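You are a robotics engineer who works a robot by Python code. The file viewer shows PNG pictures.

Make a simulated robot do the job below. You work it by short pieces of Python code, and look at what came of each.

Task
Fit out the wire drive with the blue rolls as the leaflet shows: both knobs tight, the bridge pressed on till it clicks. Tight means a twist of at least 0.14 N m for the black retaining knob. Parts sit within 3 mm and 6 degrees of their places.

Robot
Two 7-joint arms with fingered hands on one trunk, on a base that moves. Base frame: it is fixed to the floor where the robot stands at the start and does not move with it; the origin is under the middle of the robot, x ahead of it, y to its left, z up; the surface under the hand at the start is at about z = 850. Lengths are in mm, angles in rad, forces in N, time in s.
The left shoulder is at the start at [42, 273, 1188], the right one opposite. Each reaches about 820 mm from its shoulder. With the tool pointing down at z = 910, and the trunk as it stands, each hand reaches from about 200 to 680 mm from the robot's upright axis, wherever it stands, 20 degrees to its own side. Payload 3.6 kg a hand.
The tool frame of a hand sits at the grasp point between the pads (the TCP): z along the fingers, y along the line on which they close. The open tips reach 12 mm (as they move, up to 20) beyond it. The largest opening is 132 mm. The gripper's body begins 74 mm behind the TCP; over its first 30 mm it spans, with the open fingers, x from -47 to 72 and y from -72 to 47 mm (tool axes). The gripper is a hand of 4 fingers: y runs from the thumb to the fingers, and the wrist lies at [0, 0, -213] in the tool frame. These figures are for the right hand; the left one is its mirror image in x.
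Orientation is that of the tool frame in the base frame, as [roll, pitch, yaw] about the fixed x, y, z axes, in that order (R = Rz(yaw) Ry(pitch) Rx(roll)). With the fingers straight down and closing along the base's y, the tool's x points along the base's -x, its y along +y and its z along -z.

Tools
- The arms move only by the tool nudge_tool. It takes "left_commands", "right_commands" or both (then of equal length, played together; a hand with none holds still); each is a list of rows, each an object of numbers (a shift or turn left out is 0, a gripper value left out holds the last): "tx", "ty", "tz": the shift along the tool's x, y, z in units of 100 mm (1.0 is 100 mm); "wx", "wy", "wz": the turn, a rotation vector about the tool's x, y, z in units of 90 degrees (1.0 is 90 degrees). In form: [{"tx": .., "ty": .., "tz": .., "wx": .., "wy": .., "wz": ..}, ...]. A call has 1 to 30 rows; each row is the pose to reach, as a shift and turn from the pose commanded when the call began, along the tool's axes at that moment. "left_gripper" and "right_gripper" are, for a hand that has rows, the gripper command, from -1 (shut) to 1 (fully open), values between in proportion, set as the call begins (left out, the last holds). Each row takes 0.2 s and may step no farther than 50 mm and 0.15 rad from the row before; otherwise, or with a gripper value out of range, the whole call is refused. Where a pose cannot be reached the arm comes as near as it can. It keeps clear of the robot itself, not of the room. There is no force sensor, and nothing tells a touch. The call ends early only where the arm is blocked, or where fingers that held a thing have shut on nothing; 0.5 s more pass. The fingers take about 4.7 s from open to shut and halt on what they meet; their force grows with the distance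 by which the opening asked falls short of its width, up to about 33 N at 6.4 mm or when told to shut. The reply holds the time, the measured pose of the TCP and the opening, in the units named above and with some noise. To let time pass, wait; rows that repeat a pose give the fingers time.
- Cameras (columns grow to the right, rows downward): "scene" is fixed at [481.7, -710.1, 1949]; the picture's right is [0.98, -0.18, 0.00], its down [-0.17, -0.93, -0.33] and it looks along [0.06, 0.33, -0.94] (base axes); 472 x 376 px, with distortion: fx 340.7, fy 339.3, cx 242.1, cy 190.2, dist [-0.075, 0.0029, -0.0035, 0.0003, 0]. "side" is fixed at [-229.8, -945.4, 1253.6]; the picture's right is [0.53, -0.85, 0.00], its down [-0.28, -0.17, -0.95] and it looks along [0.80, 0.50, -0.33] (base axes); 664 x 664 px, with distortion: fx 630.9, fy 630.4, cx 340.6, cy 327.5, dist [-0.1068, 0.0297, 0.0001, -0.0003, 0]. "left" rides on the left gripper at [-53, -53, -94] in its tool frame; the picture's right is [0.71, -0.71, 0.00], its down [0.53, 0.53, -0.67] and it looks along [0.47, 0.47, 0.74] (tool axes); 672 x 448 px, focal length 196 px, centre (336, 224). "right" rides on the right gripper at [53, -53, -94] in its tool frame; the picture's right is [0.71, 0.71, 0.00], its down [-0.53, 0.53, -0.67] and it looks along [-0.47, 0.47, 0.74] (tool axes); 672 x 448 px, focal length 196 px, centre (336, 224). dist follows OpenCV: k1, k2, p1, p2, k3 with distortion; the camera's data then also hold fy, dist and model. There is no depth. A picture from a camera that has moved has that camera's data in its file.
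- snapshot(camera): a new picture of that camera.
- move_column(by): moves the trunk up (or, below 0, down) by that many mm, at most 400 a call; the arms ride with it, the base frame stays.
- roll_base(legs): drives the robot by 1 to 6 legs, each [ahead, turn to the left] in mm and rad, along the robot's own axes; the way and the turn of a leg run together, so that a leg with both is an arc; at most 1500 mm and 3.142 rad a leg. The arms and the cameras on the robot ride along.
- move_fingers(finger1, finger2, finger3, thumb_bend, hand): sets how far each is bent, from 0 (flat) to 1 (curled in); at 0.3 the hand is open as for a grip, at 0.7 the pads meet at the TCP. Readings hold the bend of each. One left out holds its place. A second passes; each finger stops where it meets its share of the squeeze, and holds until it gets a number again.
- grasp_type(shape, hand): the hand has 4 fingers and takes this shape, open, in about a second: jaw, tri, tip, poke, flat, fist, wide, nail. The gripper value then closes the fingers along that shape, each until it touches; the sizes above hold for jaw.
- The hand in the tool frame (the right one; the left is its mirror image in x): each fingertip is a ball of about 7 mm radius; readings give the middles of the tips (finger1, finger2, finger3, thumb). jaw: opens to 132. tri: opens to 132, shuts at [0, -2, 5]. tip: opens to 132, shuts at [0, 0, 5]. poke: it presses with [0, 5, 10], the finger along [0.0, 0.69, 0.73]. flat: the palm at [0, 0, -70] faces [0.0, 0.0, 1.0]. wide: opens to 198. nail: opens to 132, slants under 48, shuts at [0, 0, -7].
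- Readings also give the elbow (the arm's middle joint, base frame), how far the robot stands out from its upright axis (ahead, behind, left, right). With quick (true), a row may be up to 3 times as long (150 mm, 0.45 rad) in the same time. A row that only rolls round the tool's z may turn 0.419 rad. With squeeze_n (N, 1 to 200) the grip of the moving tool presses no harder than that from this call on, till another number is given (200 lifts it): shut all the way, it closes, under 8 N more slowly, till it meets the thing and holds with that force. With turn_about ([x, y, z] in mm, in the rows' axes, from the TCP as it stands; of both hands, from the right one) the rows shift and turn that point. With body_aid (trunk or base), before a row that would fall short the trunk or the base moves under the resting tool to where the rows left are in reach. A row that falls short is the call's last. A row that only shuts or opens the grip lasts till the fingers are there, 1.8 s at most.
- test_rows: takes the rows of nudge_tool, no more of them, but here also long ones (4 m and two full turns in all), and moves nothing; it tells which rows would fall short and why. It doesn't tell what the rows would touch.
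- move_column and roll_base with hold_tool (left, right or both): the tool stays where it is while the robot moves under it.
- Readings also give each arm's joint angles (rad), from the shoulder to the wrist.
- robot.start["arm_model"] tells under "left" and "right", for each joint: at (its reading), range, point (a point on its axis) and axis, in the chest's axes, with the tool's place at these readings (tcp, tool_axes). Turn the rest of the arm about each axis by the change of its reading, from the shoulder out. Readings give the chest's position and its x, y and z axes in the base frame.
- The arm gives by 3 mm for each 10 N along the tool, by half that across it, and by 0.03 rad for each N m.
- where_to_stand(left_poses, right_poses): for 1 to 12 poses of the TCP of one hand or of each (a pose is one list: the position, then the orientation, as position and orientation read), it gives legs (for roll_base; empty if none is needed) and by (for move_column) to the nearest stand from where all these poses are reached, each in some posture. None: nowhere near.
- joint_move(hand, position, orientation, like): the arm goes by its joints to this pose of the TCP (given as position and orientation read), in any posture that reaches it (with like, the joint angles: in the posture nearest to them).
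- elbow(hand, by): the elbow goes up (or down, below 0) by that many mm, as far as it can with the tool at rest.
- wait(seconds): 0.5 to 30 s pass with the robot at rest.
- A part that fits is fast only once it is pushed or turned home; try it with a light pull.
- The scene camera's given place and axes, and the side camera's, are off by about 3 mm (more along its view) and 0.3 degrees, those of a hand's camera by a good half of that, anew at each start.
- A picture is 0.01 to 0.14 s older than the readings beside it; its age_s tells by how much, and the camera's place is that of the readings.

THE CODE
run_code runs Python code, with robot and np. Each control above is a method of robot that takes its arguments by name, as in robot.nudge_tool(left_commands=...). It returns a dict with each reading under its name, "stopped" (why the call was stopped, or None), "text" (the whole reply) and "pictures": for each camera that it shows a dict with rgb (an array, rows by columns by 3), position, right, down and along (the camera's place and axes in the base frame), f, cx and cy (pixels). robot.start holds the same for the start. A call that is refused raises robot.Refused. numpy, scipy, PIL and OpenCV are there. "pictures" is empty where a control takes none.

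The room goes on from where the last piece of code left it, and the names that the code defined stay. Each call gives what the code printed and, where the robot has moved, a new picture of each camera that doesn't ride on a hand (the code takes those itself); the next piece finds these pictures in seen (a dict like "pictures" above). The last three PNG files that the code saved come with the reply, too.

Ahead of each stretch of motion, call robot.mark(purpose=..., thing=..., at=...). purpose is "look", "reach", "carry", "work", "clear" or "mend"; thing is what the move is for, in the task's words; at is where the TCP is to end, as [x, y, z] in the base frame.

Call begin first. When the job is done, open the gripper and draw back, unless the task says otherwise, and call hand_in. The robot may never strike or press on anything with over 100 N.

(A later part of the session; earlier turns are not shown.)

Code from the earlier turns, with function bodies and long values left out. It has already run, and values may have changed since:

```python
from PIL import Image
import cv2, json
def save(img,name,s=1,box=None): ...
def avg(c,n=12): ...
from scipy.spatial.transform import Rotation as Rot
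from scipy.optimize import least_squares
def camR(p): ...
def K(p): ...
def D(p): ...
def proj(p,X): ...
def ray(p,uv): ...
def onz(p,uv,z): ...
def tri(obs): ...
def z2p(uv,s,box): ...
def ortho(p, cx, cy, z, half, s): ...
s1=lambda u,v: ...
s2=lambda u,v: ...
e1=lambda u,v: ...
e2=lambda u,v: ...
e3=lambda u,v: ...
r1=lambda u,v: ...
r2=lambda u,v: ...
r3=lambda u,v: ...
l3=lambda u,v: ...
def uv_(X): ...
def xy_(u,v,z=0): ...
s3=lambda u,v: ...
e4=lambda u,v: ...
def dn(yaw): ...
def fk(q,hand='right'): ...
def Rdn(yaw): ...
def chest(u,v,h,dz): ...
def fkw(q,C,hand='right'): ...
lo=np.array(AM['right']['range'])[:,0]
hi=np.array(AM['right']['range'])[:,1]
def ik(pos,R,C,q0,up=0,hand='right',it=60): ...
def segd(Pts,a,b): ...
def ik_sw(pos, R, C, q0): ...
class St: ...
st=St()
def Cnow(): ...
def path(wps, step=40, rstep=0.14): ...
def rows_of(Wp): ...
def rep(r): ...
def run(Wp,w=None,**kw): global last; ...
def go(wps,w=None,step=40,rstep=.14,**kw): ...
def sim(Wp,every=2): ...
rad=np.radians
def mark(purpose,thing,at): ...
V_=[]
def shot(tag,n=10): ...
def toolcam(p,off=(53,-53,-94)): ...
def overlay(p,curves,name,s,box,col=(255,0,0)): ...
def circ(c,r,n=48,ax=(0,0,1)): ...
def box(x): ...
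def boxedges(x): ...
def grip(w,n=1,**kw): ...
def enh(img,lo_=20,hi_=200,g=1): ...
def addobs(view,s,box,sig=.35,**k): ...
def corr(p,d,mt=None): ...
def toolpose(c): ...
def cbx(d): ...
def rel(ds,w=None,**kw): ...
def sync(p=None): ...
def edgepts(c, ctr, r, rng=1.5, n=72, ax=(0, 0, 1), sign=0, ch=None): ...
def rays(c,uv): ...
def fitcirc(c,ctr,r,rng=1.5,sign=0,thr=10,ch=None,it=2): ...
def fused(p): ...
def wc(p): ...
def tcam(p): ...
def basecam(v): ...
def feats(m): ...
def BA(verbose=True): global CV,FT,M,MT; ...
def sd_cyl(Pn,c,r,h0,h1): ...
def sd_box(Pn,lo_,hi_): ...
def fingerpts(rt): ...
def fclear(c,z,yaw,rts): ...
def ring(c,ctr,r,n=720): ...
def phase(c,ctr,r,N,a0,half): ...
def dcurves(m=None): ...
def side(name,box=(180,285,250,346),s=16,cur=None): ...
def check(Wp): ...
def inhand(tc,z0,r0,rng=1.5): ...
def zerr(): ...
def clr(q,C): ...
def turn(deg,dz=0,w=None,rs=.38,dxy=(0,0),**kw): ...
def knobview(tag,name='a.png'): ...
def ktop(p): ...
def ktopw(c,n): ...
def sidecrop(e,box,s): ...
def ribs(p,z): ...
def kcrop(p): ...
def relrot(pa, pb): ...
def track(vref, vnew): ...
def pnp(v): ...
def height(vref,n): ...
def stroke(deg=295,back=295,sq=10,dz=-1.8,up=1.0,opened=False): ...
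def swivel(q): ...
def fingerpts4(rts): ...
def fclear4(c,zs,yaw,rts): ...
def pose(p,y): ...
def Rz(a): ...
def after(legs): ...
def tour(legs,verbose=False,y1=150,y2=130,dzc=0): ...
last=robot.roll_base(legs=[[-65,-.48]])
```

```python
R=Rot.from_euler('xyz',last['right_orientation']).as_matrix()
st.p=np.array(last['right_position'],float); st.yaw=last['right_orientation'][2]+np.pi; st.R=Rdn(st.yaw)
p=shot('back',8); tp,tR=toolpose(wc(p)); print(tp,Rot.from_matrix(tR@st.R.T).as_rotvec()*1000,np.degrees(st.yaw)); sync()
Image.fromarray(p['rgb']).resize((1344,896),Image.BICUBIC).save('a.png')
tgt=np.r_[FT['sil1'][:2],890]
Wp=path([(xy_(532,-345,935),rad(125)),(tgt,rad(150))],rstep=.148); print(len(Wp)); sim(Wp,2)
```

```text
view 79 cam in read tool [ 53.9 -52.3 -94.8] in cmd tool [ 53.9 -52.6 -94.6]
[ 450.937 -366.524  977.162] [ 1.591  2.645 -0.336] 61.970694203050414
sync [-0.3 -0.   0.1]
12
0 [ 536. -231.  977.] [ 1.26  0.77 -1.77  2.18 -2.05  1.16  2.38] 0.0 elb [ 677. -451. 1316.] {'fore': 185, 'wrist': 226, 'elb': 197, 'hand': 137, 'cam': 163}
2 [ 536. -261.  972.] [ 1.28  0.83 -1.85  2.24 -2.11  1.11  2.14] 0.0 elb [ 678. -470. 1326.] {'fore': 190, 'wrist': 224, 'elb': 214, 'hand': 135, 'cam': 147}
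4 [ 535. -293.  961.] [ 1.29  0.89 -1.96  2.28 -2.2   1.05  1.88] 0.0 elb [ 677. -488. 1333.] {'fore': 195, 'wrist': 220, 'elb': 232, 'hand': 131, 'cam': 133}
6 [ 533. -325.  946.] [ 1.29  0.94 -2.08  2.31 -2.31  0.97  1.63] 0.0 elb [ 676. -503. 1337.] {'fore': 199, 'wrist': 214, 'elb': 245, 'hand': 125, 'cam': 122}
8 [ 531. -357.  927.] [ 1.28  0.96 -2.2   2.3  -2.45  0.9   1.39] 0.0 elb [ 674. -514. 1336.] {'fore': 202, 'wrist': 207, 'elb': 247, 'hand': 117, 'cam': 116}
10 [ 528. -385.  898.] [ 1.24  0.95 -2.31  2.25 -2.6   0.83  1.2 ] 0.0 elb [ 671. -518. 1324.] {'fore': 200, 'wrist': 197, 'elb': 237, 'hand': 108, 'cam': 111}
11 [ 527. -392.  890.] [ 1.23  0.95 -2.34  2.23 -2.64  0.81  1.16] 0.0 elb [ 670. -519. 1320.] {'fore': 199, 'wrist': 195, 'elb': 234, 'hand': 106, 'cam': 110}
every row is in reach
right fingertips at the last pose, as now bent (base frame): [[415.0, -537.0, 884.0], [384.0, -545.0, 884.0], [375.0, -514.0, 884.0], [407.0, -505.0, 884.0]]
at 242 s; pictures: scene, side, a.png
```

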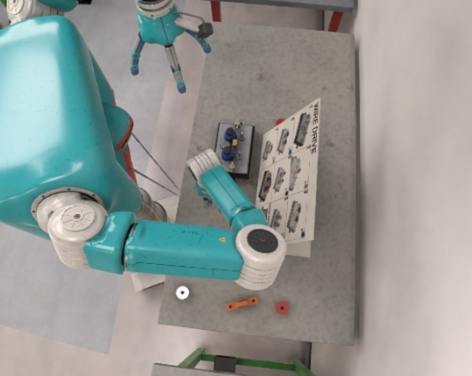

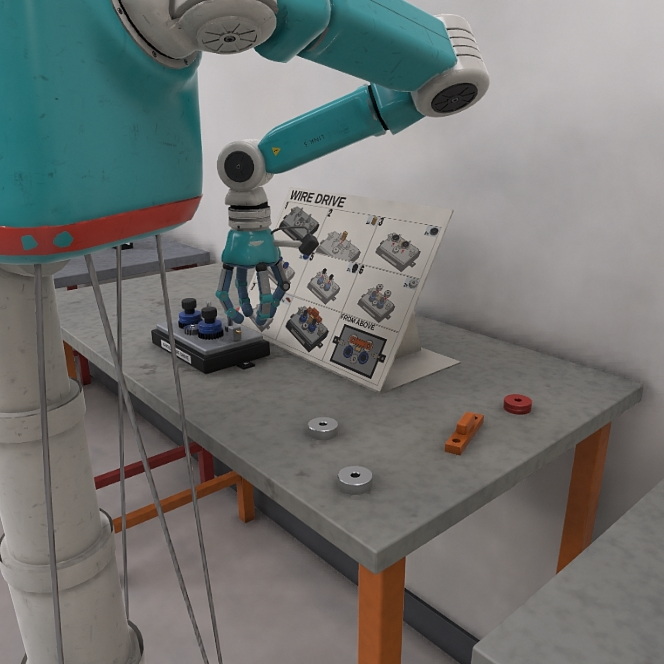

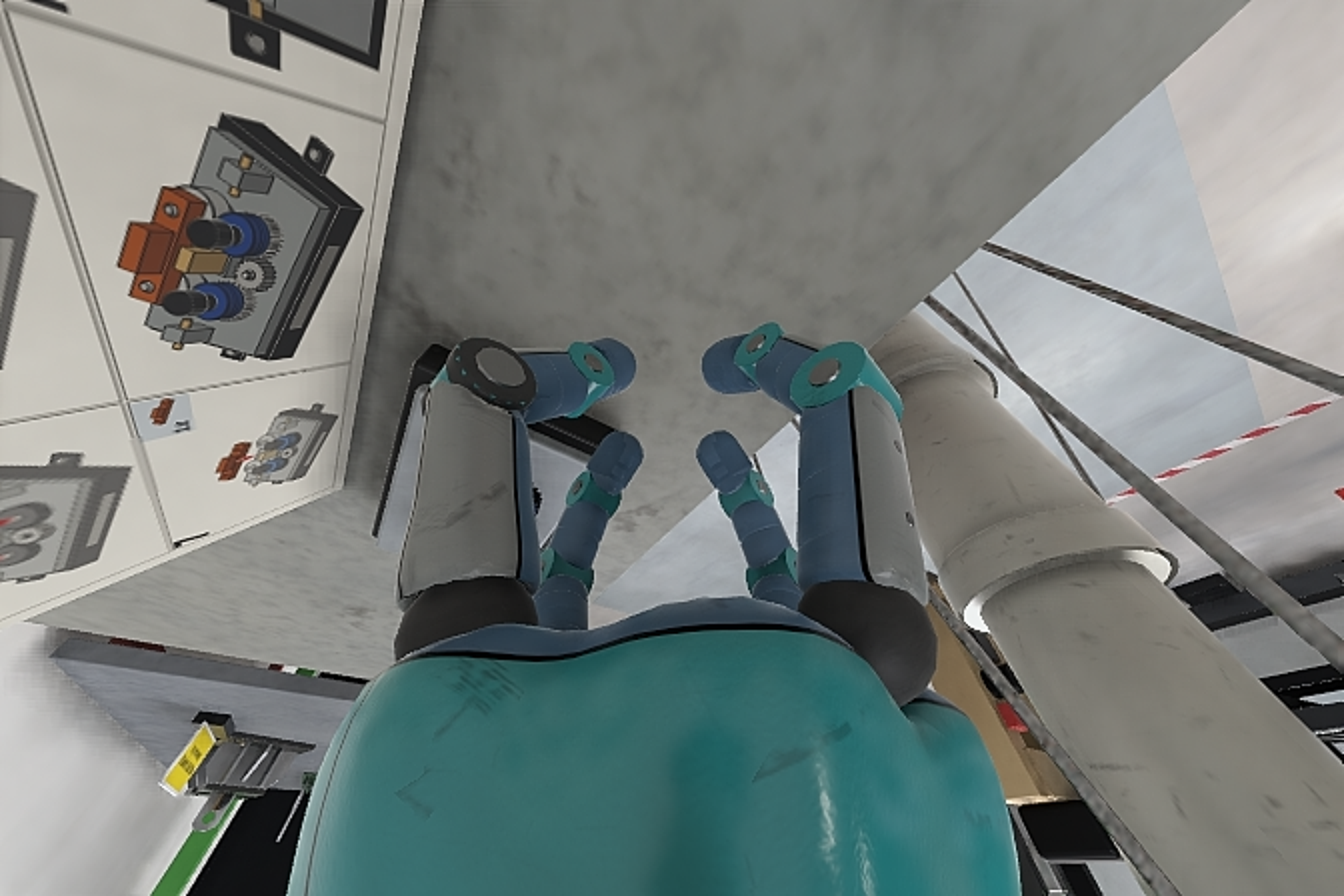

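```python
run(Wp,w=58)
p=shot('s1a',12); c=wc(p); print(toolpose(c)[0])
h=fitcirc(c,FT['sil1'],5.4,3,sign=1); print(h); o=fitcirc(c,h[0],19.3,1.5); print(o)
overlay(c,[circ(h[0],h[1],20),circ(o[0],o[1],40),circ(np.r_[o[0][:2],852],20,40)],'a.png',8,(270,110,400,240))
```

```text
t 244.6 stop None | cmd uv [ 526.6 -392.4  890. ] yaw 150.0 | err [ 0.7  0.1 -0.4] rot mrad [ 2.  0. -2.] | w 59.2
   q [1.077, 1.051, -2.142, 2.25, -2.573, 0.906, 0.97] elbow [ 657. -560. 1300.] chest z 1355.0 tips [[36.6, 0.5, 4.9], [0.5, 36.5, 5.9], [-35.3, 0.1, 5.2], [0.7, -35.4, 4.6]]
view 80 cam in read tool [ 51.7 -53.9 -94.1] in cmd tool [ 52.5 -54.1 -93.7]
[ 394.539 -524.32   889.431]
(array([ 393.295, -525.575,  864.567]), np.float64(5.3), 72, 0.1)
(array([ 393.301, -525.442,  864.567]), np.float64(19.61), 69, 0.12)
at 245 s; pictures: scene, side, a.png
```

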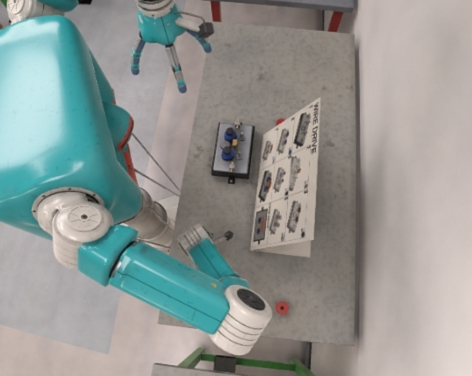

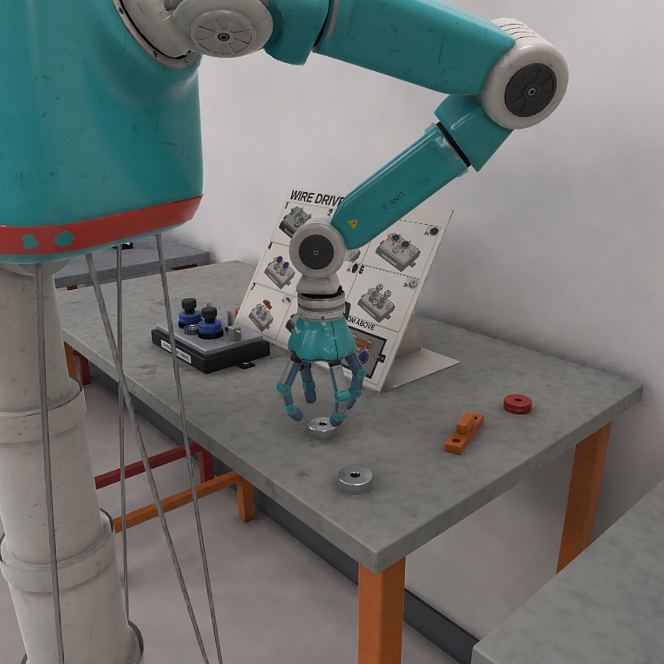

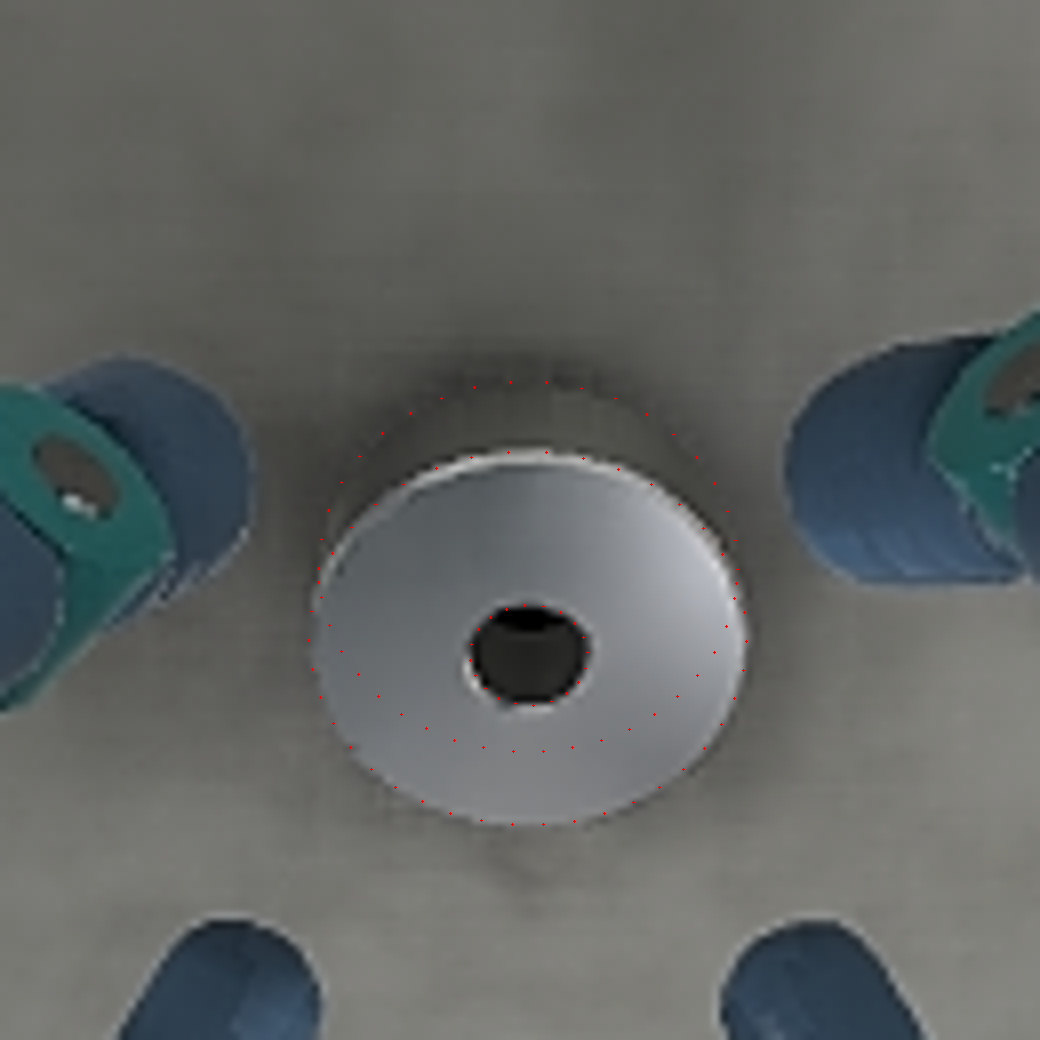

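```python
AX=np.array([-.4,-.4,0])
tp,tR=toolpose(c); st.p=tp+tR@AX; g=np.r_[(h[0][:2]+o[0][:2])/2,865.3]; d=g-st.p; print(d)
rel([d*[.6,.6,.3],d*[1,1,.7],d*[1,1,.93],d],squeeze_n=15)
p=shot('s1b',12); tc=tcam(p)
for z in (0,1,2):
    h2=fitcirc(tc,[-.4,-.4,z],5.3,2.5,sign=1); print(z,h2,fitcirc(tc,h2[0],19.6,1.2))
print(toolpose(wc(p))[0], fitcirc(wc(p),h[0],5.3,2.5,sign=1))
overlay(tc,[circ([-.4,-.4,1],5.3,20),circ([-.4,-.4,1],19.6,40)],'a.png',7,(260,130,410,270))
```

```text
[ -1.096  -1.735 -24.132]
t 245.7 stop None | cmd uv [ 525.7 -393.1  865.3] yaw 150.0 | err [ 0.7 -1.4  0.7] rot mrad [ 3.  2. -2.] | w 59.2
   q [1.021, 1.019, -2.133, 2.173, -2.601, 0.874, 0.965] elbow [ 654. -560. 1279.] chest z 1354.9 tips [[36.6, 0.5, 4.9], [0.5, 36.5, 5.9], [-35.3, 0.1, 5.2], [0.7, -35.4, 4.6]]
view 81 cam in read tool [ 52.  -53.3 -95.1] in cmd tool [ 53.7 -52.2 -95.7]
0 (array([-0.133, -1.71 ,  0.   ]), np.float64(5.24), 72, 0.09) (array([-0.144, -1.75 ,  0.   ]), np.float64(19.51), 71, 0.09)
1 (array([-0.711, -1.171,  1.   ]), np.float64(5.29), 72, 0.1) (array([-0.723, -1.202,  1.   ]), np.float64(19.72), 71, 0.06)
2 (array([-1.292, -0.625,  2.   ]), np.float64(5.35), 72, 0.1) (array([-1.298, -0.662,  2.   ]), np.float64(19.92), 71, 0.09)
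[ 393.421 -526.637  866.337] (array([ 392.8  , -525.41 ,  864.567]), np.float64(5.35), 72, 0.1)
at 246 s; pictures: scene, side, a.png
```

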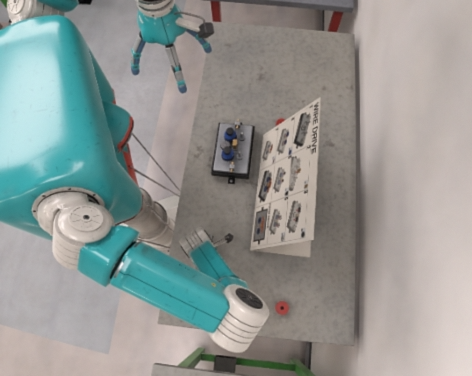

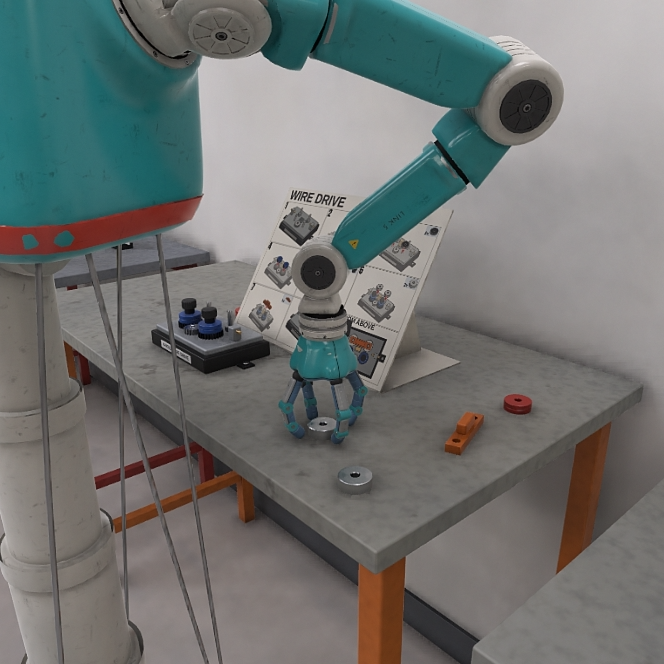

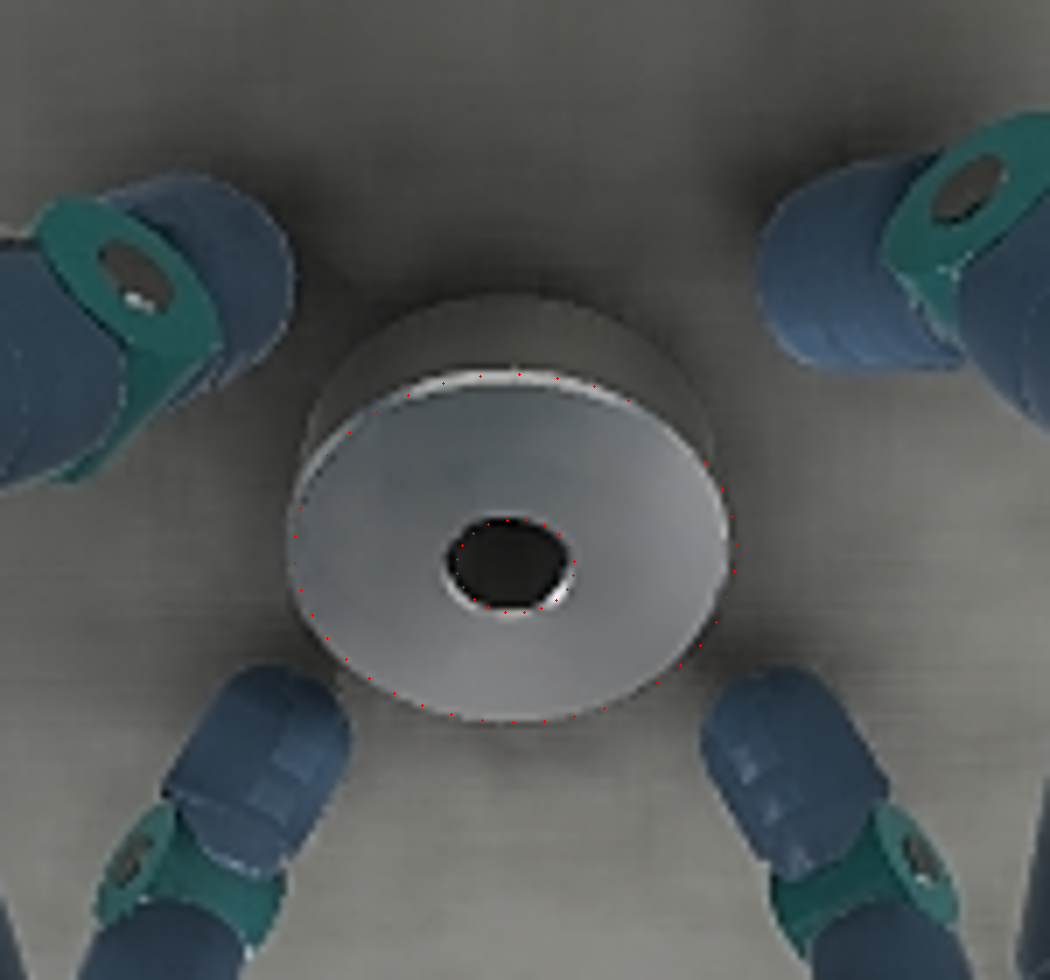

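```python
d=st.R@np.array([-.6,-.5,1.0]); rel([d])
def fingers(**k):
    global last
    last=robot.move_fingers(hand='right',**k); rep(last); print('   bend',last['right_bend'],last['right_shape'])
    if not last['text'].startswith('time_s'): print(last['text'][:300])
fingers(finger1=.45,finger3=.25,finger2=.62,thumb_bend=.62)
p=shot('s1c',12); tc=tcam(p)
for z in (0,1):
    h2=fitcirc(tc,[-.4,-.4,z],5.3,2.5,sign=1); print(z,h2,fitcirc(tc,h2[0],19.6,1.2))
print(toolpose(wc(p))[0])
overlay(tc,[circ([-.4,-.4,.5],5.3,20),circ([-.4,-.4,.5],19.6,40)],'a.png',4,(180,70,490,320))
```

```text
t 246.2 stop None | cmd uv [ 525.2 -392.5  864.3] yaw 150.0 | err [-0.3 -1.   0.5] rot mrad [ 2.  0. -2.] | w 59.2
   q [1.018, 1.014, -2.129, 2.169, -2.601, 0.876, 0.967] elbow [ 653. -559. 1283.] chest z 1354.9 tips [[36.6, 0.5, 4.9], [0.5, 36.5, 5.9], [-35.3, 0.1, 5.2], [0.7, -35.4, 4.6]]
t 248.2 stop None | cmd uv [ 525.2 -392.5  864.3] yaw 150.0 | err [-0.6 -1.5  0.4] rot mrad [-1.  7. -4.] | w 36.5
   q [1.019, 1.012, -2.131, 2.168, -2.594, 0.878, 0.965] elbow [ 653. -559. 1283.] chest z 1355.0 tips [[48.2, 0.7, 5.2], [0.2, 29.8, 7.2], [-69.8, 0.1, 4.9], [0.2, -21.1, 5.5]]
   bend [0.45, 0.56, 0.32, 0.62] fingers
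view 82 cam in read tool [ 54.8 -53.7 -94.4] in cmd tool [ 55.7 -52.2 -94.3]
0 (array([-0.55,  4.01,  0.  ]), np.float64(5.25), 72, 0.13) (array([-0.409,  3.982,  0.   ]), np.float64(19.69), 67, 0.1)
1 (array([-1.135,  4.613,  1.   ]), np.float64(5.3), 72, 0.13) (array([-0.993,  4.581,  1.   ]), np.float64(19.89), 67, 0.09)
[ 393.172 -526.555  864.666]
at 248 s; pictures: scene, side, a.png
```

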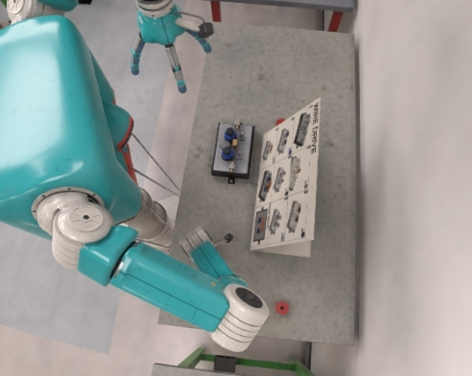

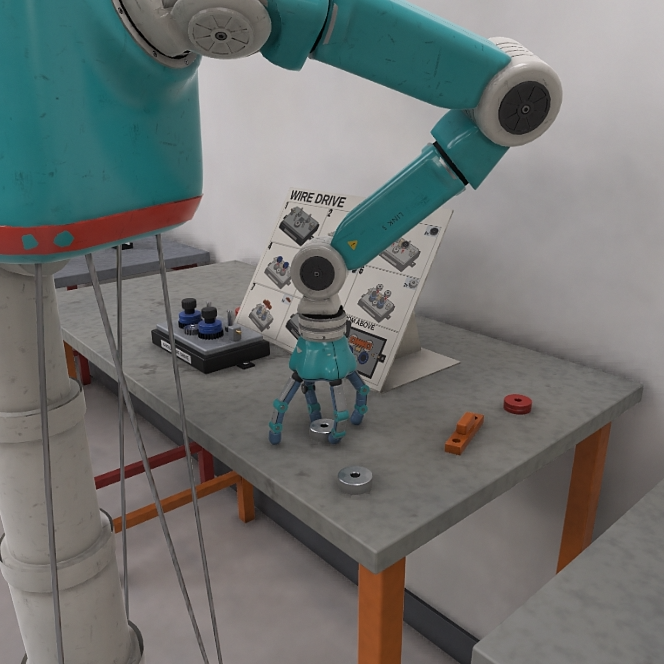

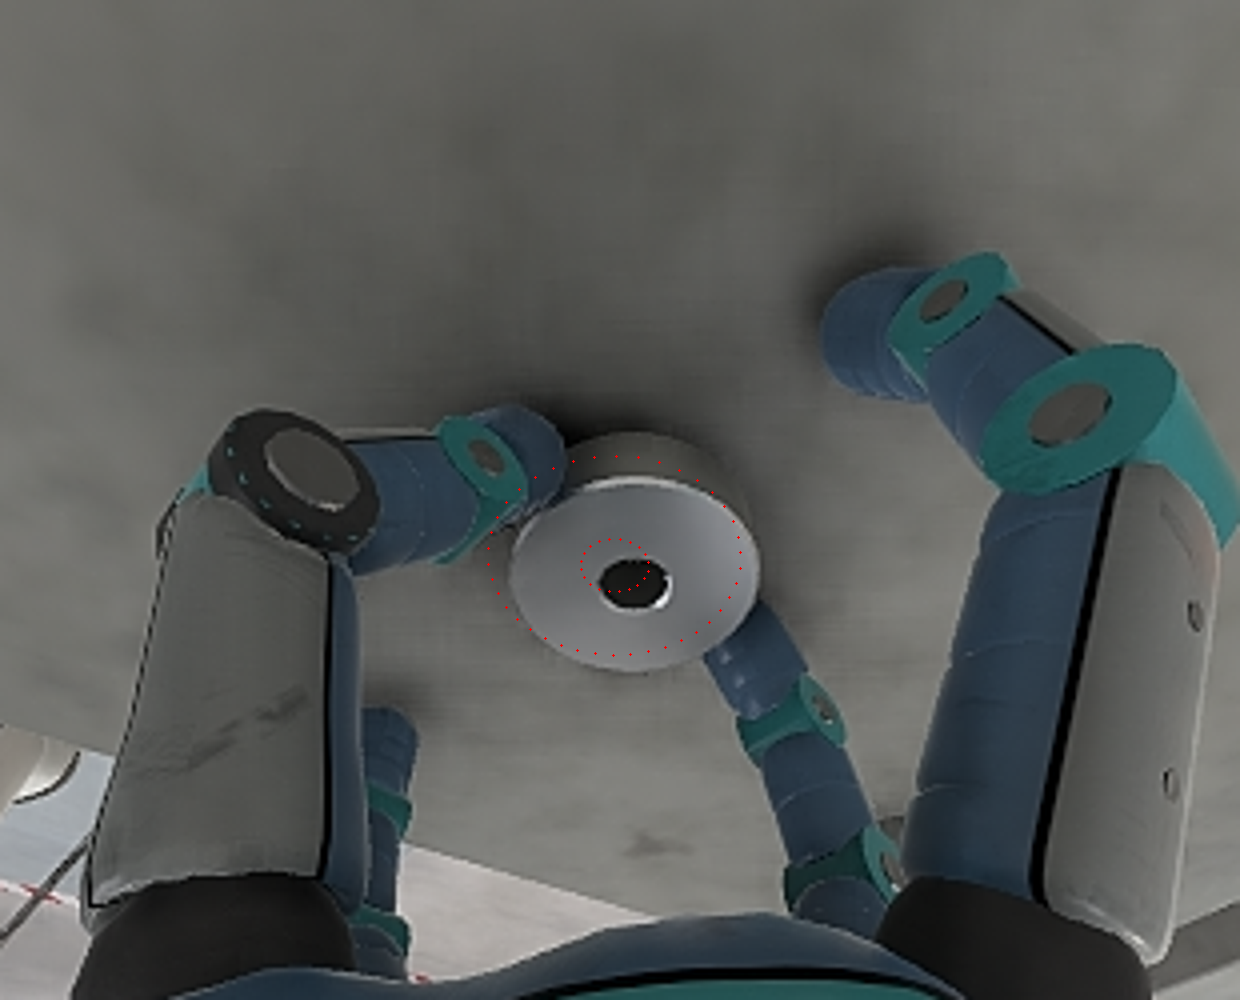

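```python
r=robot.snapshot(camera='right'); print(r['text'])
print(robot.test_rows(right_commands=[dict(tx=0)])['text'])
p=shot('s1d',12); tc=tcam(p)
for z in (0,1):
    h2=fitcirc(tc,[-.4,4,z],5.3,2.5,sign=1); print(z,h2,fitcirc(tc,h2[0],19.6,1.2))
overlay(tc,[circ([-.4,4,.5],5.3,20),circ([-.4,4,.5],19.6,40)],'a.png',4,(180,70,490,320))
side('b.png',(260,385,380,460),10)
```

```text
taken
every row is in reach
right fingertips at the last pose, as now bent (base frame): [[435.0, -550.0, 858.0], [379.0, -552.0, 857.0], [334.0, -492.0, 859.0], [404.0, -508.0, 858.0]]
view 83 cam in read tool [ 54.8 -53.7 -94.4] in cmd tool [ 55.7 -52.2 -94.3]
0 (array([-0.54 ,  4.005,  0.   ]), np.float64(5.25), 72, 0.13) (array([-0.406,  3.982,  0.   ]), np.float64(19.68), 67, 0.09)
1 (array([-1.127,  4.604,  1.   ]), np.float64(5.3), 72, 0.13) (array([-0.987,  4.588,  1.   ]), np.float64(19.89), 67, 0.1)
at 248 s; pictures: scene, side, a.png, b.png
```

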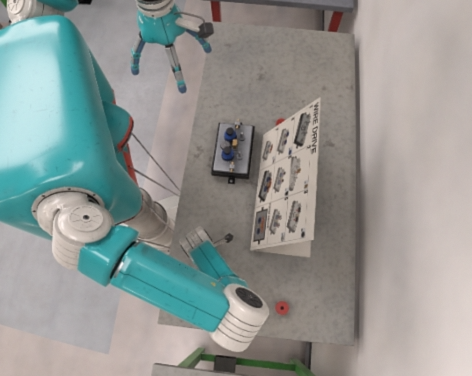

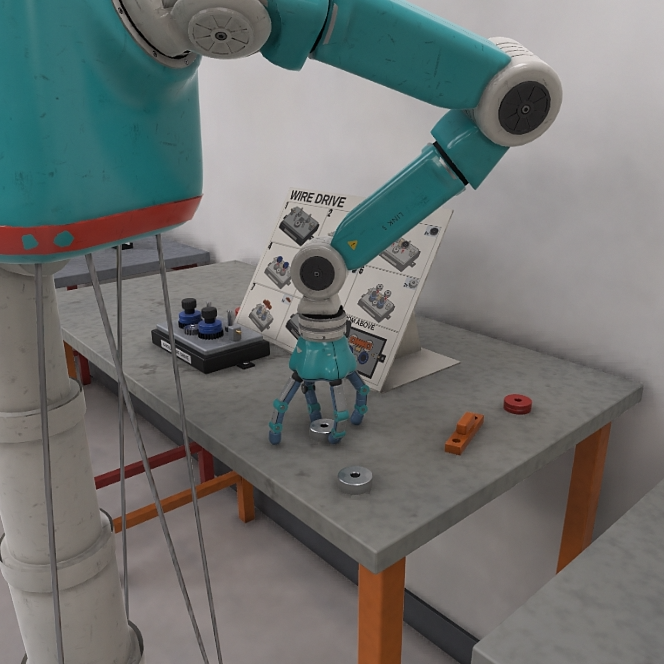

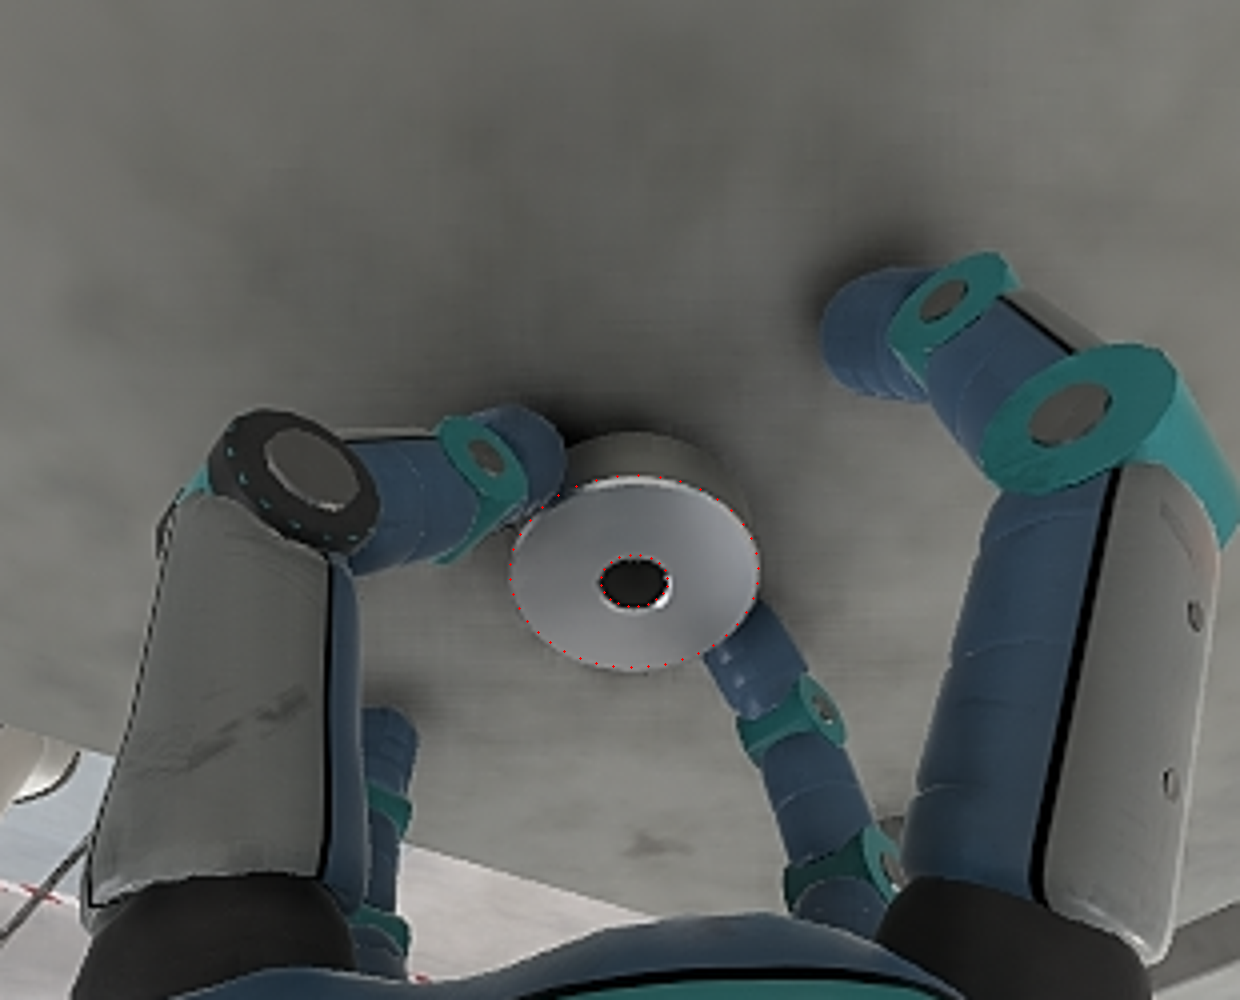

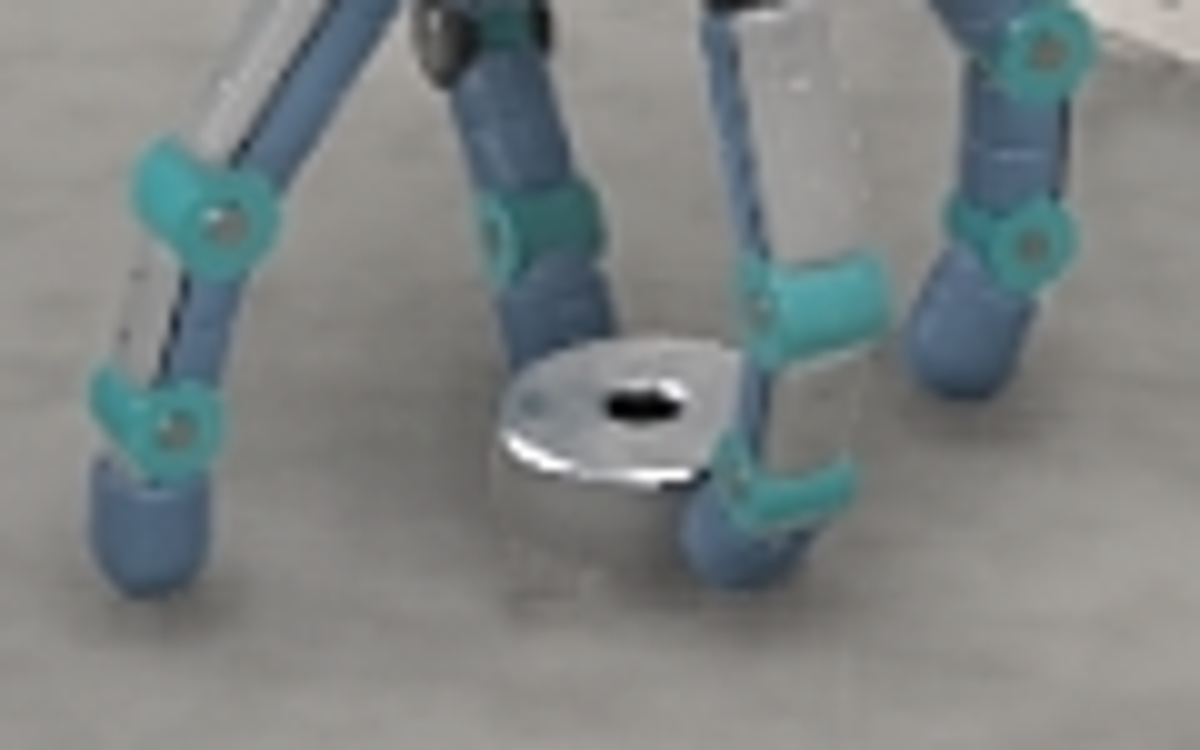

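```python
fingers(finger3=.26,finger2=.62,thumb_bend=.65)
mark('carry','silver pressure roll',np.r_[FT['pinL'][:2],914])
rel([(0,0,3),(0,0,11),(0,0,22),(0,0,28)])
p=shot('s1e',12); tc=tcam(p)
for z in (0,1):
    h2=fitcirc(tc,[-.4,4,z],5.3,3,sign=1); print(z,h2,fitcirc(tc,h2[0],19.6,1.2))
overlay(tc,[circ([-.4,4,.5],5.3,20),circ([-.4,4,.5],19.6,40),circ([-.4,4,12.5],19.8,40)],'a.png',7,(260,130,410,270))
side('b.png',(260,365,380,440),10)
```

```text
t 249.4 stop None | cmd uv [ 525.2 -392.5  864.3] yaw 150.0 | err [-0.1 -0.8  1. ] rot mrad [-1.  7. -4.] | w 35.3
   q [1.021, 1.012, -2.131, 2.168, -2.592, 0.878, 0.965] elbow [ 652. -557. 1284.] chest z 1355.0 tips [[48.2, 0.7, 5.2], [-0.2, 31.8, 7.0], [-76.4, 0.3, 4.0], [-0.6, -16.5, 3.3]]
   bend [0.45, 0.54, 0.26, 0.63] fingers
t 250.6 stop None | cmd uv [ 525.2 -392.5  892.3] yaw 150.0 | err [ 2.  -2.6 -0.1] rot mrad [ 2.  1. -3.] | w 34.5
   q [1.035, 1.091, -2.082, 2.265, -2.557, 0.932, 0.916] elbow [ 649. -576. 1300.] chest z 1355.1 tips [[48.2, 0.7, 5.2], [0.2, 34.4, 7.9], [-76.4, 0.3, 4.0], [0.3, -14.0, 6.1]]
view 84 cam in read tool [ 51.9 -53.3 -95.2] in cmd tool [ 55.3 -51.8 -95. ]
0 (array([-0.381,  9.064,  0.   ]), np.float64(5.11), 69, 0.14) (array([-0.221,  9.074,  0.   ]), np.float64(18.91), 61, 0.2)
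1 (array([-0.953,  9.722,  1.   ]), np.float64(5.17), 68, 0.13) (array([-0.796,  9.731,  1.   ]), np.float64(19.11), 61, 0.19)
at 251 s; pictures: scene, side, a.png, b.png
```

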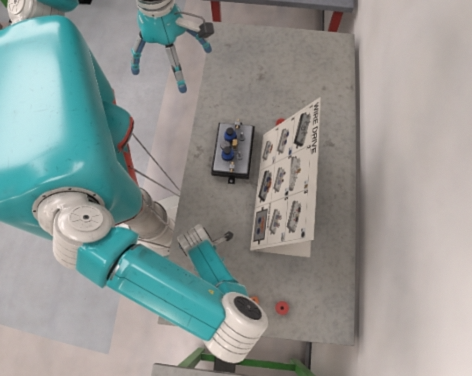

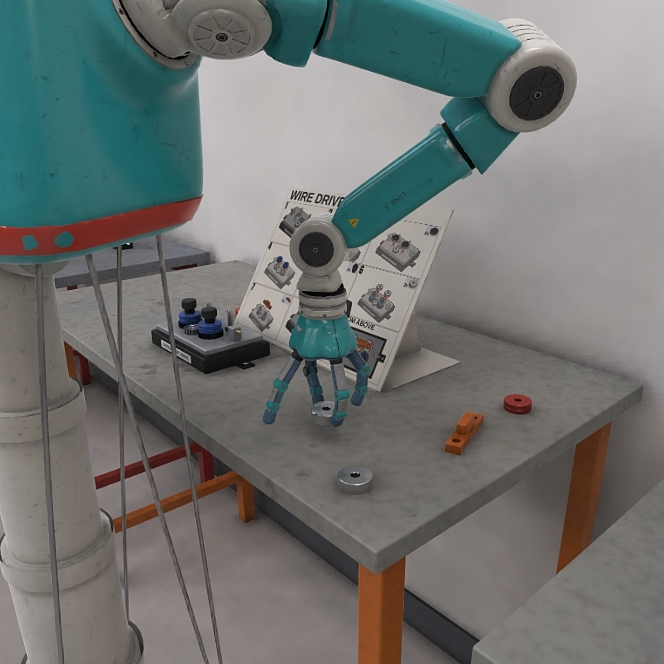

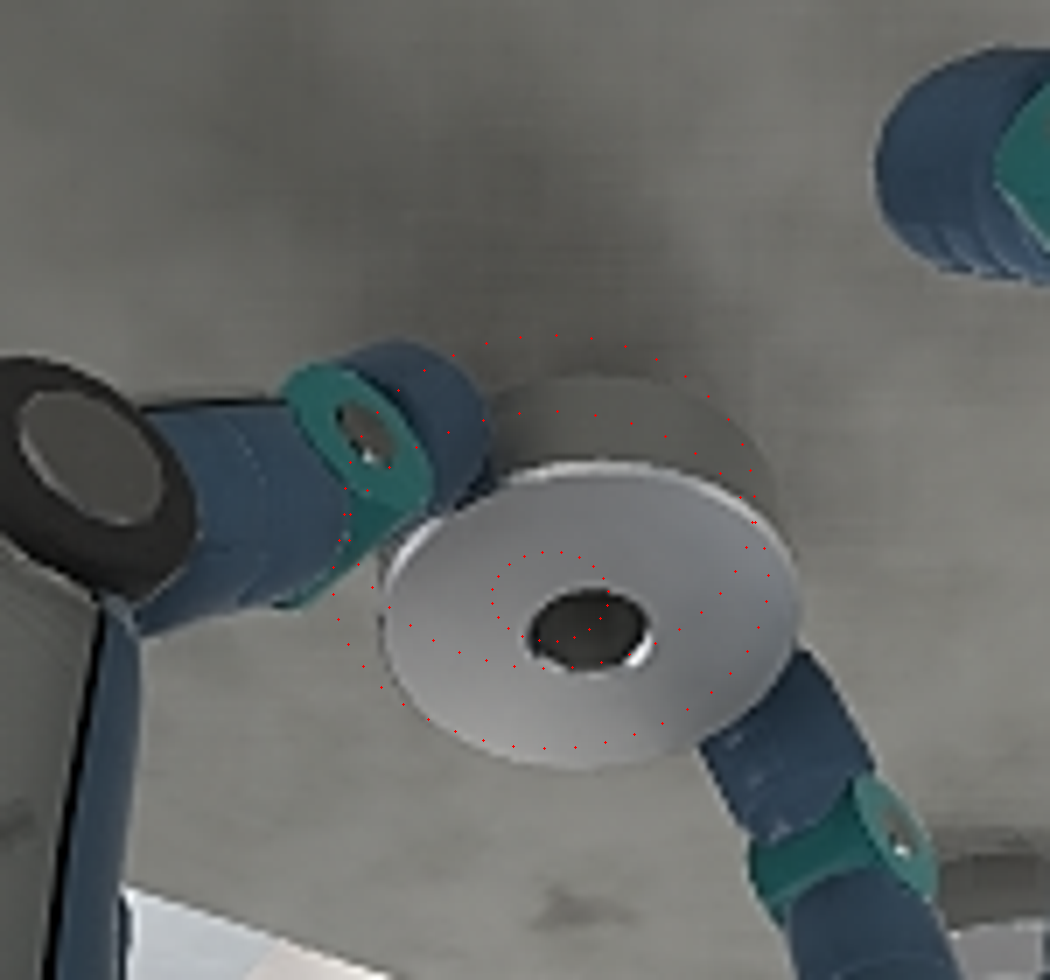

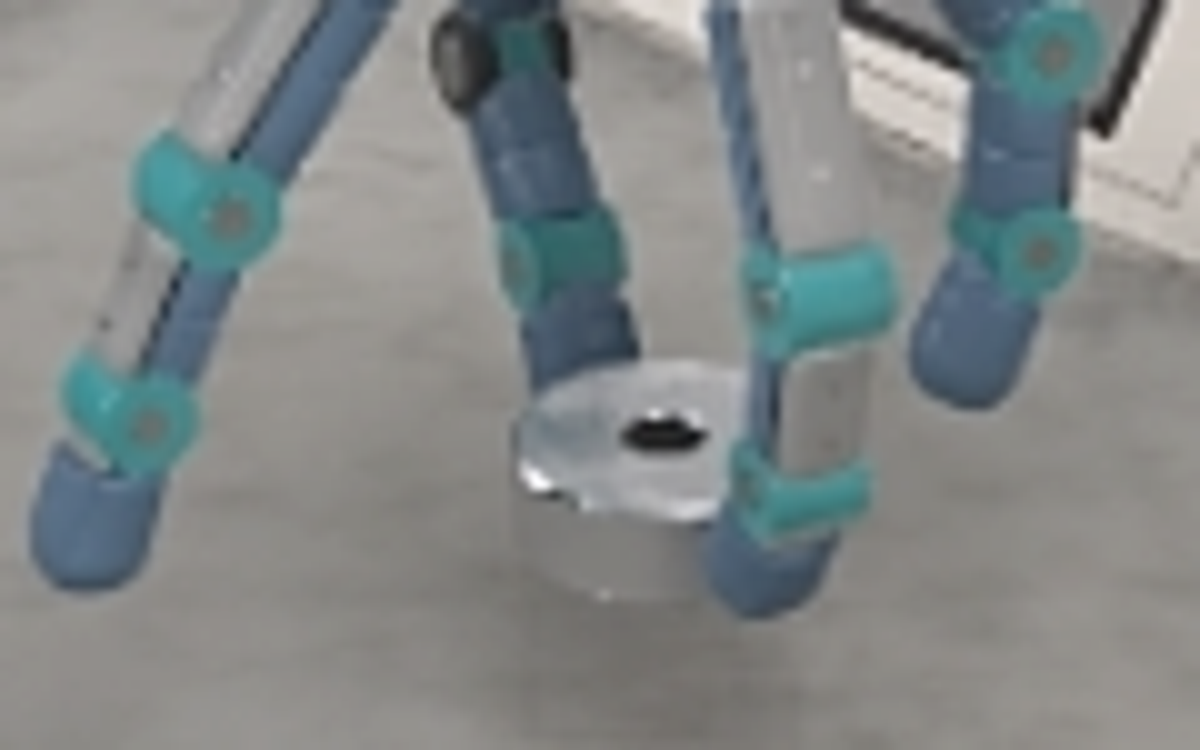

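```python
def rollframe(tc,x):
    # camera expressed in the roll's frame (origin: top centre, z down)
    R=Rot.from_rotvec([x[3],x[4],0]).as_matrix()
    return dict(tc,position=R.T@(tc['position']-x[:3]),right=R.T@tc['right'],down=R.T@tc['down'],along=R.T@tc['along'])
def radii(c,e,z):
    d=rays(c,e); P=c['position']+d*((z-c['position'][2])/d[:,2])[:,None]; return np.hypot(P[:,0],P[:,1]),np.degrees(np.arctan2(P[:,1],P[:,0]))
def polar(c,z,r0,r1):
    A,Rr=np.meshgrid(rad(np.arange(-225,135,.35)),np.arange(r0,r1,.05))
    uv=proj(c,np.c_[(Rr*np.cos(A)).ravel(),(Rr*np.sin(A)).ravel(),np.full(A.size,z)]).astype(np.float32)
    return cv2.remap(c['rgb'],uv[:,0].reshape(A.shape),uv[:,1].reshape(A.shape),cv2.INTER_CUBIC)
def pol(v,x):
    c=rollframe(dict(tcam(V_[v]),rgb=enh(V_[v]['rgb'],20,190,.8)),np.array(x)); ims=[polar(c,0,16,24),polar(c,12,16,24),polar(c,0,2.3,8.3)]
    for im in ims: im[len(im)//2,::6]=(255,0,0)
    return np.vstack(ims)
save(np.vstack([pol(83,[-.8,4.3,.5,0,0]),pol(84,[-1.2,10,1.5,0,0])]),'a.png')
```

```text
at 251 s; pictures: a.png
```

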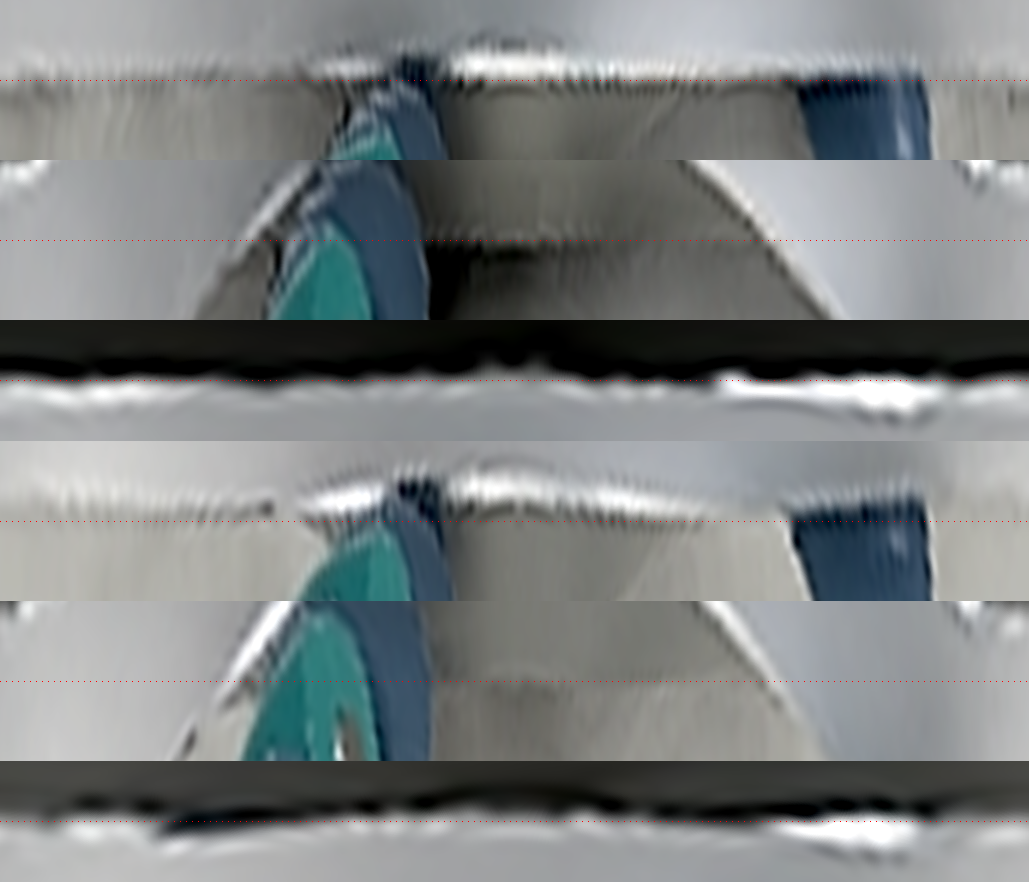

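```python
def fitroll(v,x0,show=None,ro=19.8,th_=12.8):
    tc=tcam(V_[v]); x=np.array(x0,float)
    for it in range(3):
        c=rollframe(tc,x); E=[]
        for z,r,rng,sg,thr in ((0,ro,1.5,-1,8),(0,5.3,1.2,1,20),(th_,20,1.2,0,5)):
            e=edgepts(c,[0,0,z],r,rng,n=120 if r>10 else 36,sign=sg); e=e[e[:,2]>thr]; rr,a=radii(c,e,z)
            if z: e=e[(a>-62)&(a<0)]
            elif r>10: e=e[(a<-112)|(a>-68)]
            E.append((e,z,r))
        s=least_squares(lambda x:np.concatenate([radii(rollframe(tc,x),e,z)[0]-r for e,z,r in E if len(e)]),x,loss='cauchy',f_scale=.15,x_scale=[1,1,1,.05,.05]); x=s.x
    print(v,'top centre',x[:3].round(2),'tilt deg',np.degrees(x[3:]).round(1),[len(e[0]) for e in E],np.median(np.abs(s.fun)).round(2))
    if show: overlay(rollframe(tc,x),[circ([0,0,0],5.3,20),circ([0,0,0],ro,40),circ([0,0,th_],20,40)],show,7,(260,130,410,270))
    return x
fitroll(81,[-1,-1,1.5,0,0]); fitroll(83,[-.8,4.3,.5,0,0]); x84=fitroll(84,[-1.2,10,1.5,.05,0],'b.png')
save(pol(84,x84),'a.png')
```

```text
81 top centre [-1.39 -0.49  2.21] tilt deg [-0.1 -0.9] [106, 36, 21] 0.1
83 top centre [-1.07  4.74  1.16] tilt deg [-0.3 -0.8] [104, 36, 19] 0.11
84 top centre [-1.85 11.09  2.9 ] tilt deg [2.4 0.6] [93, 34, 19] 0.11
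at 251 s; pictures: b.png, a.png
```

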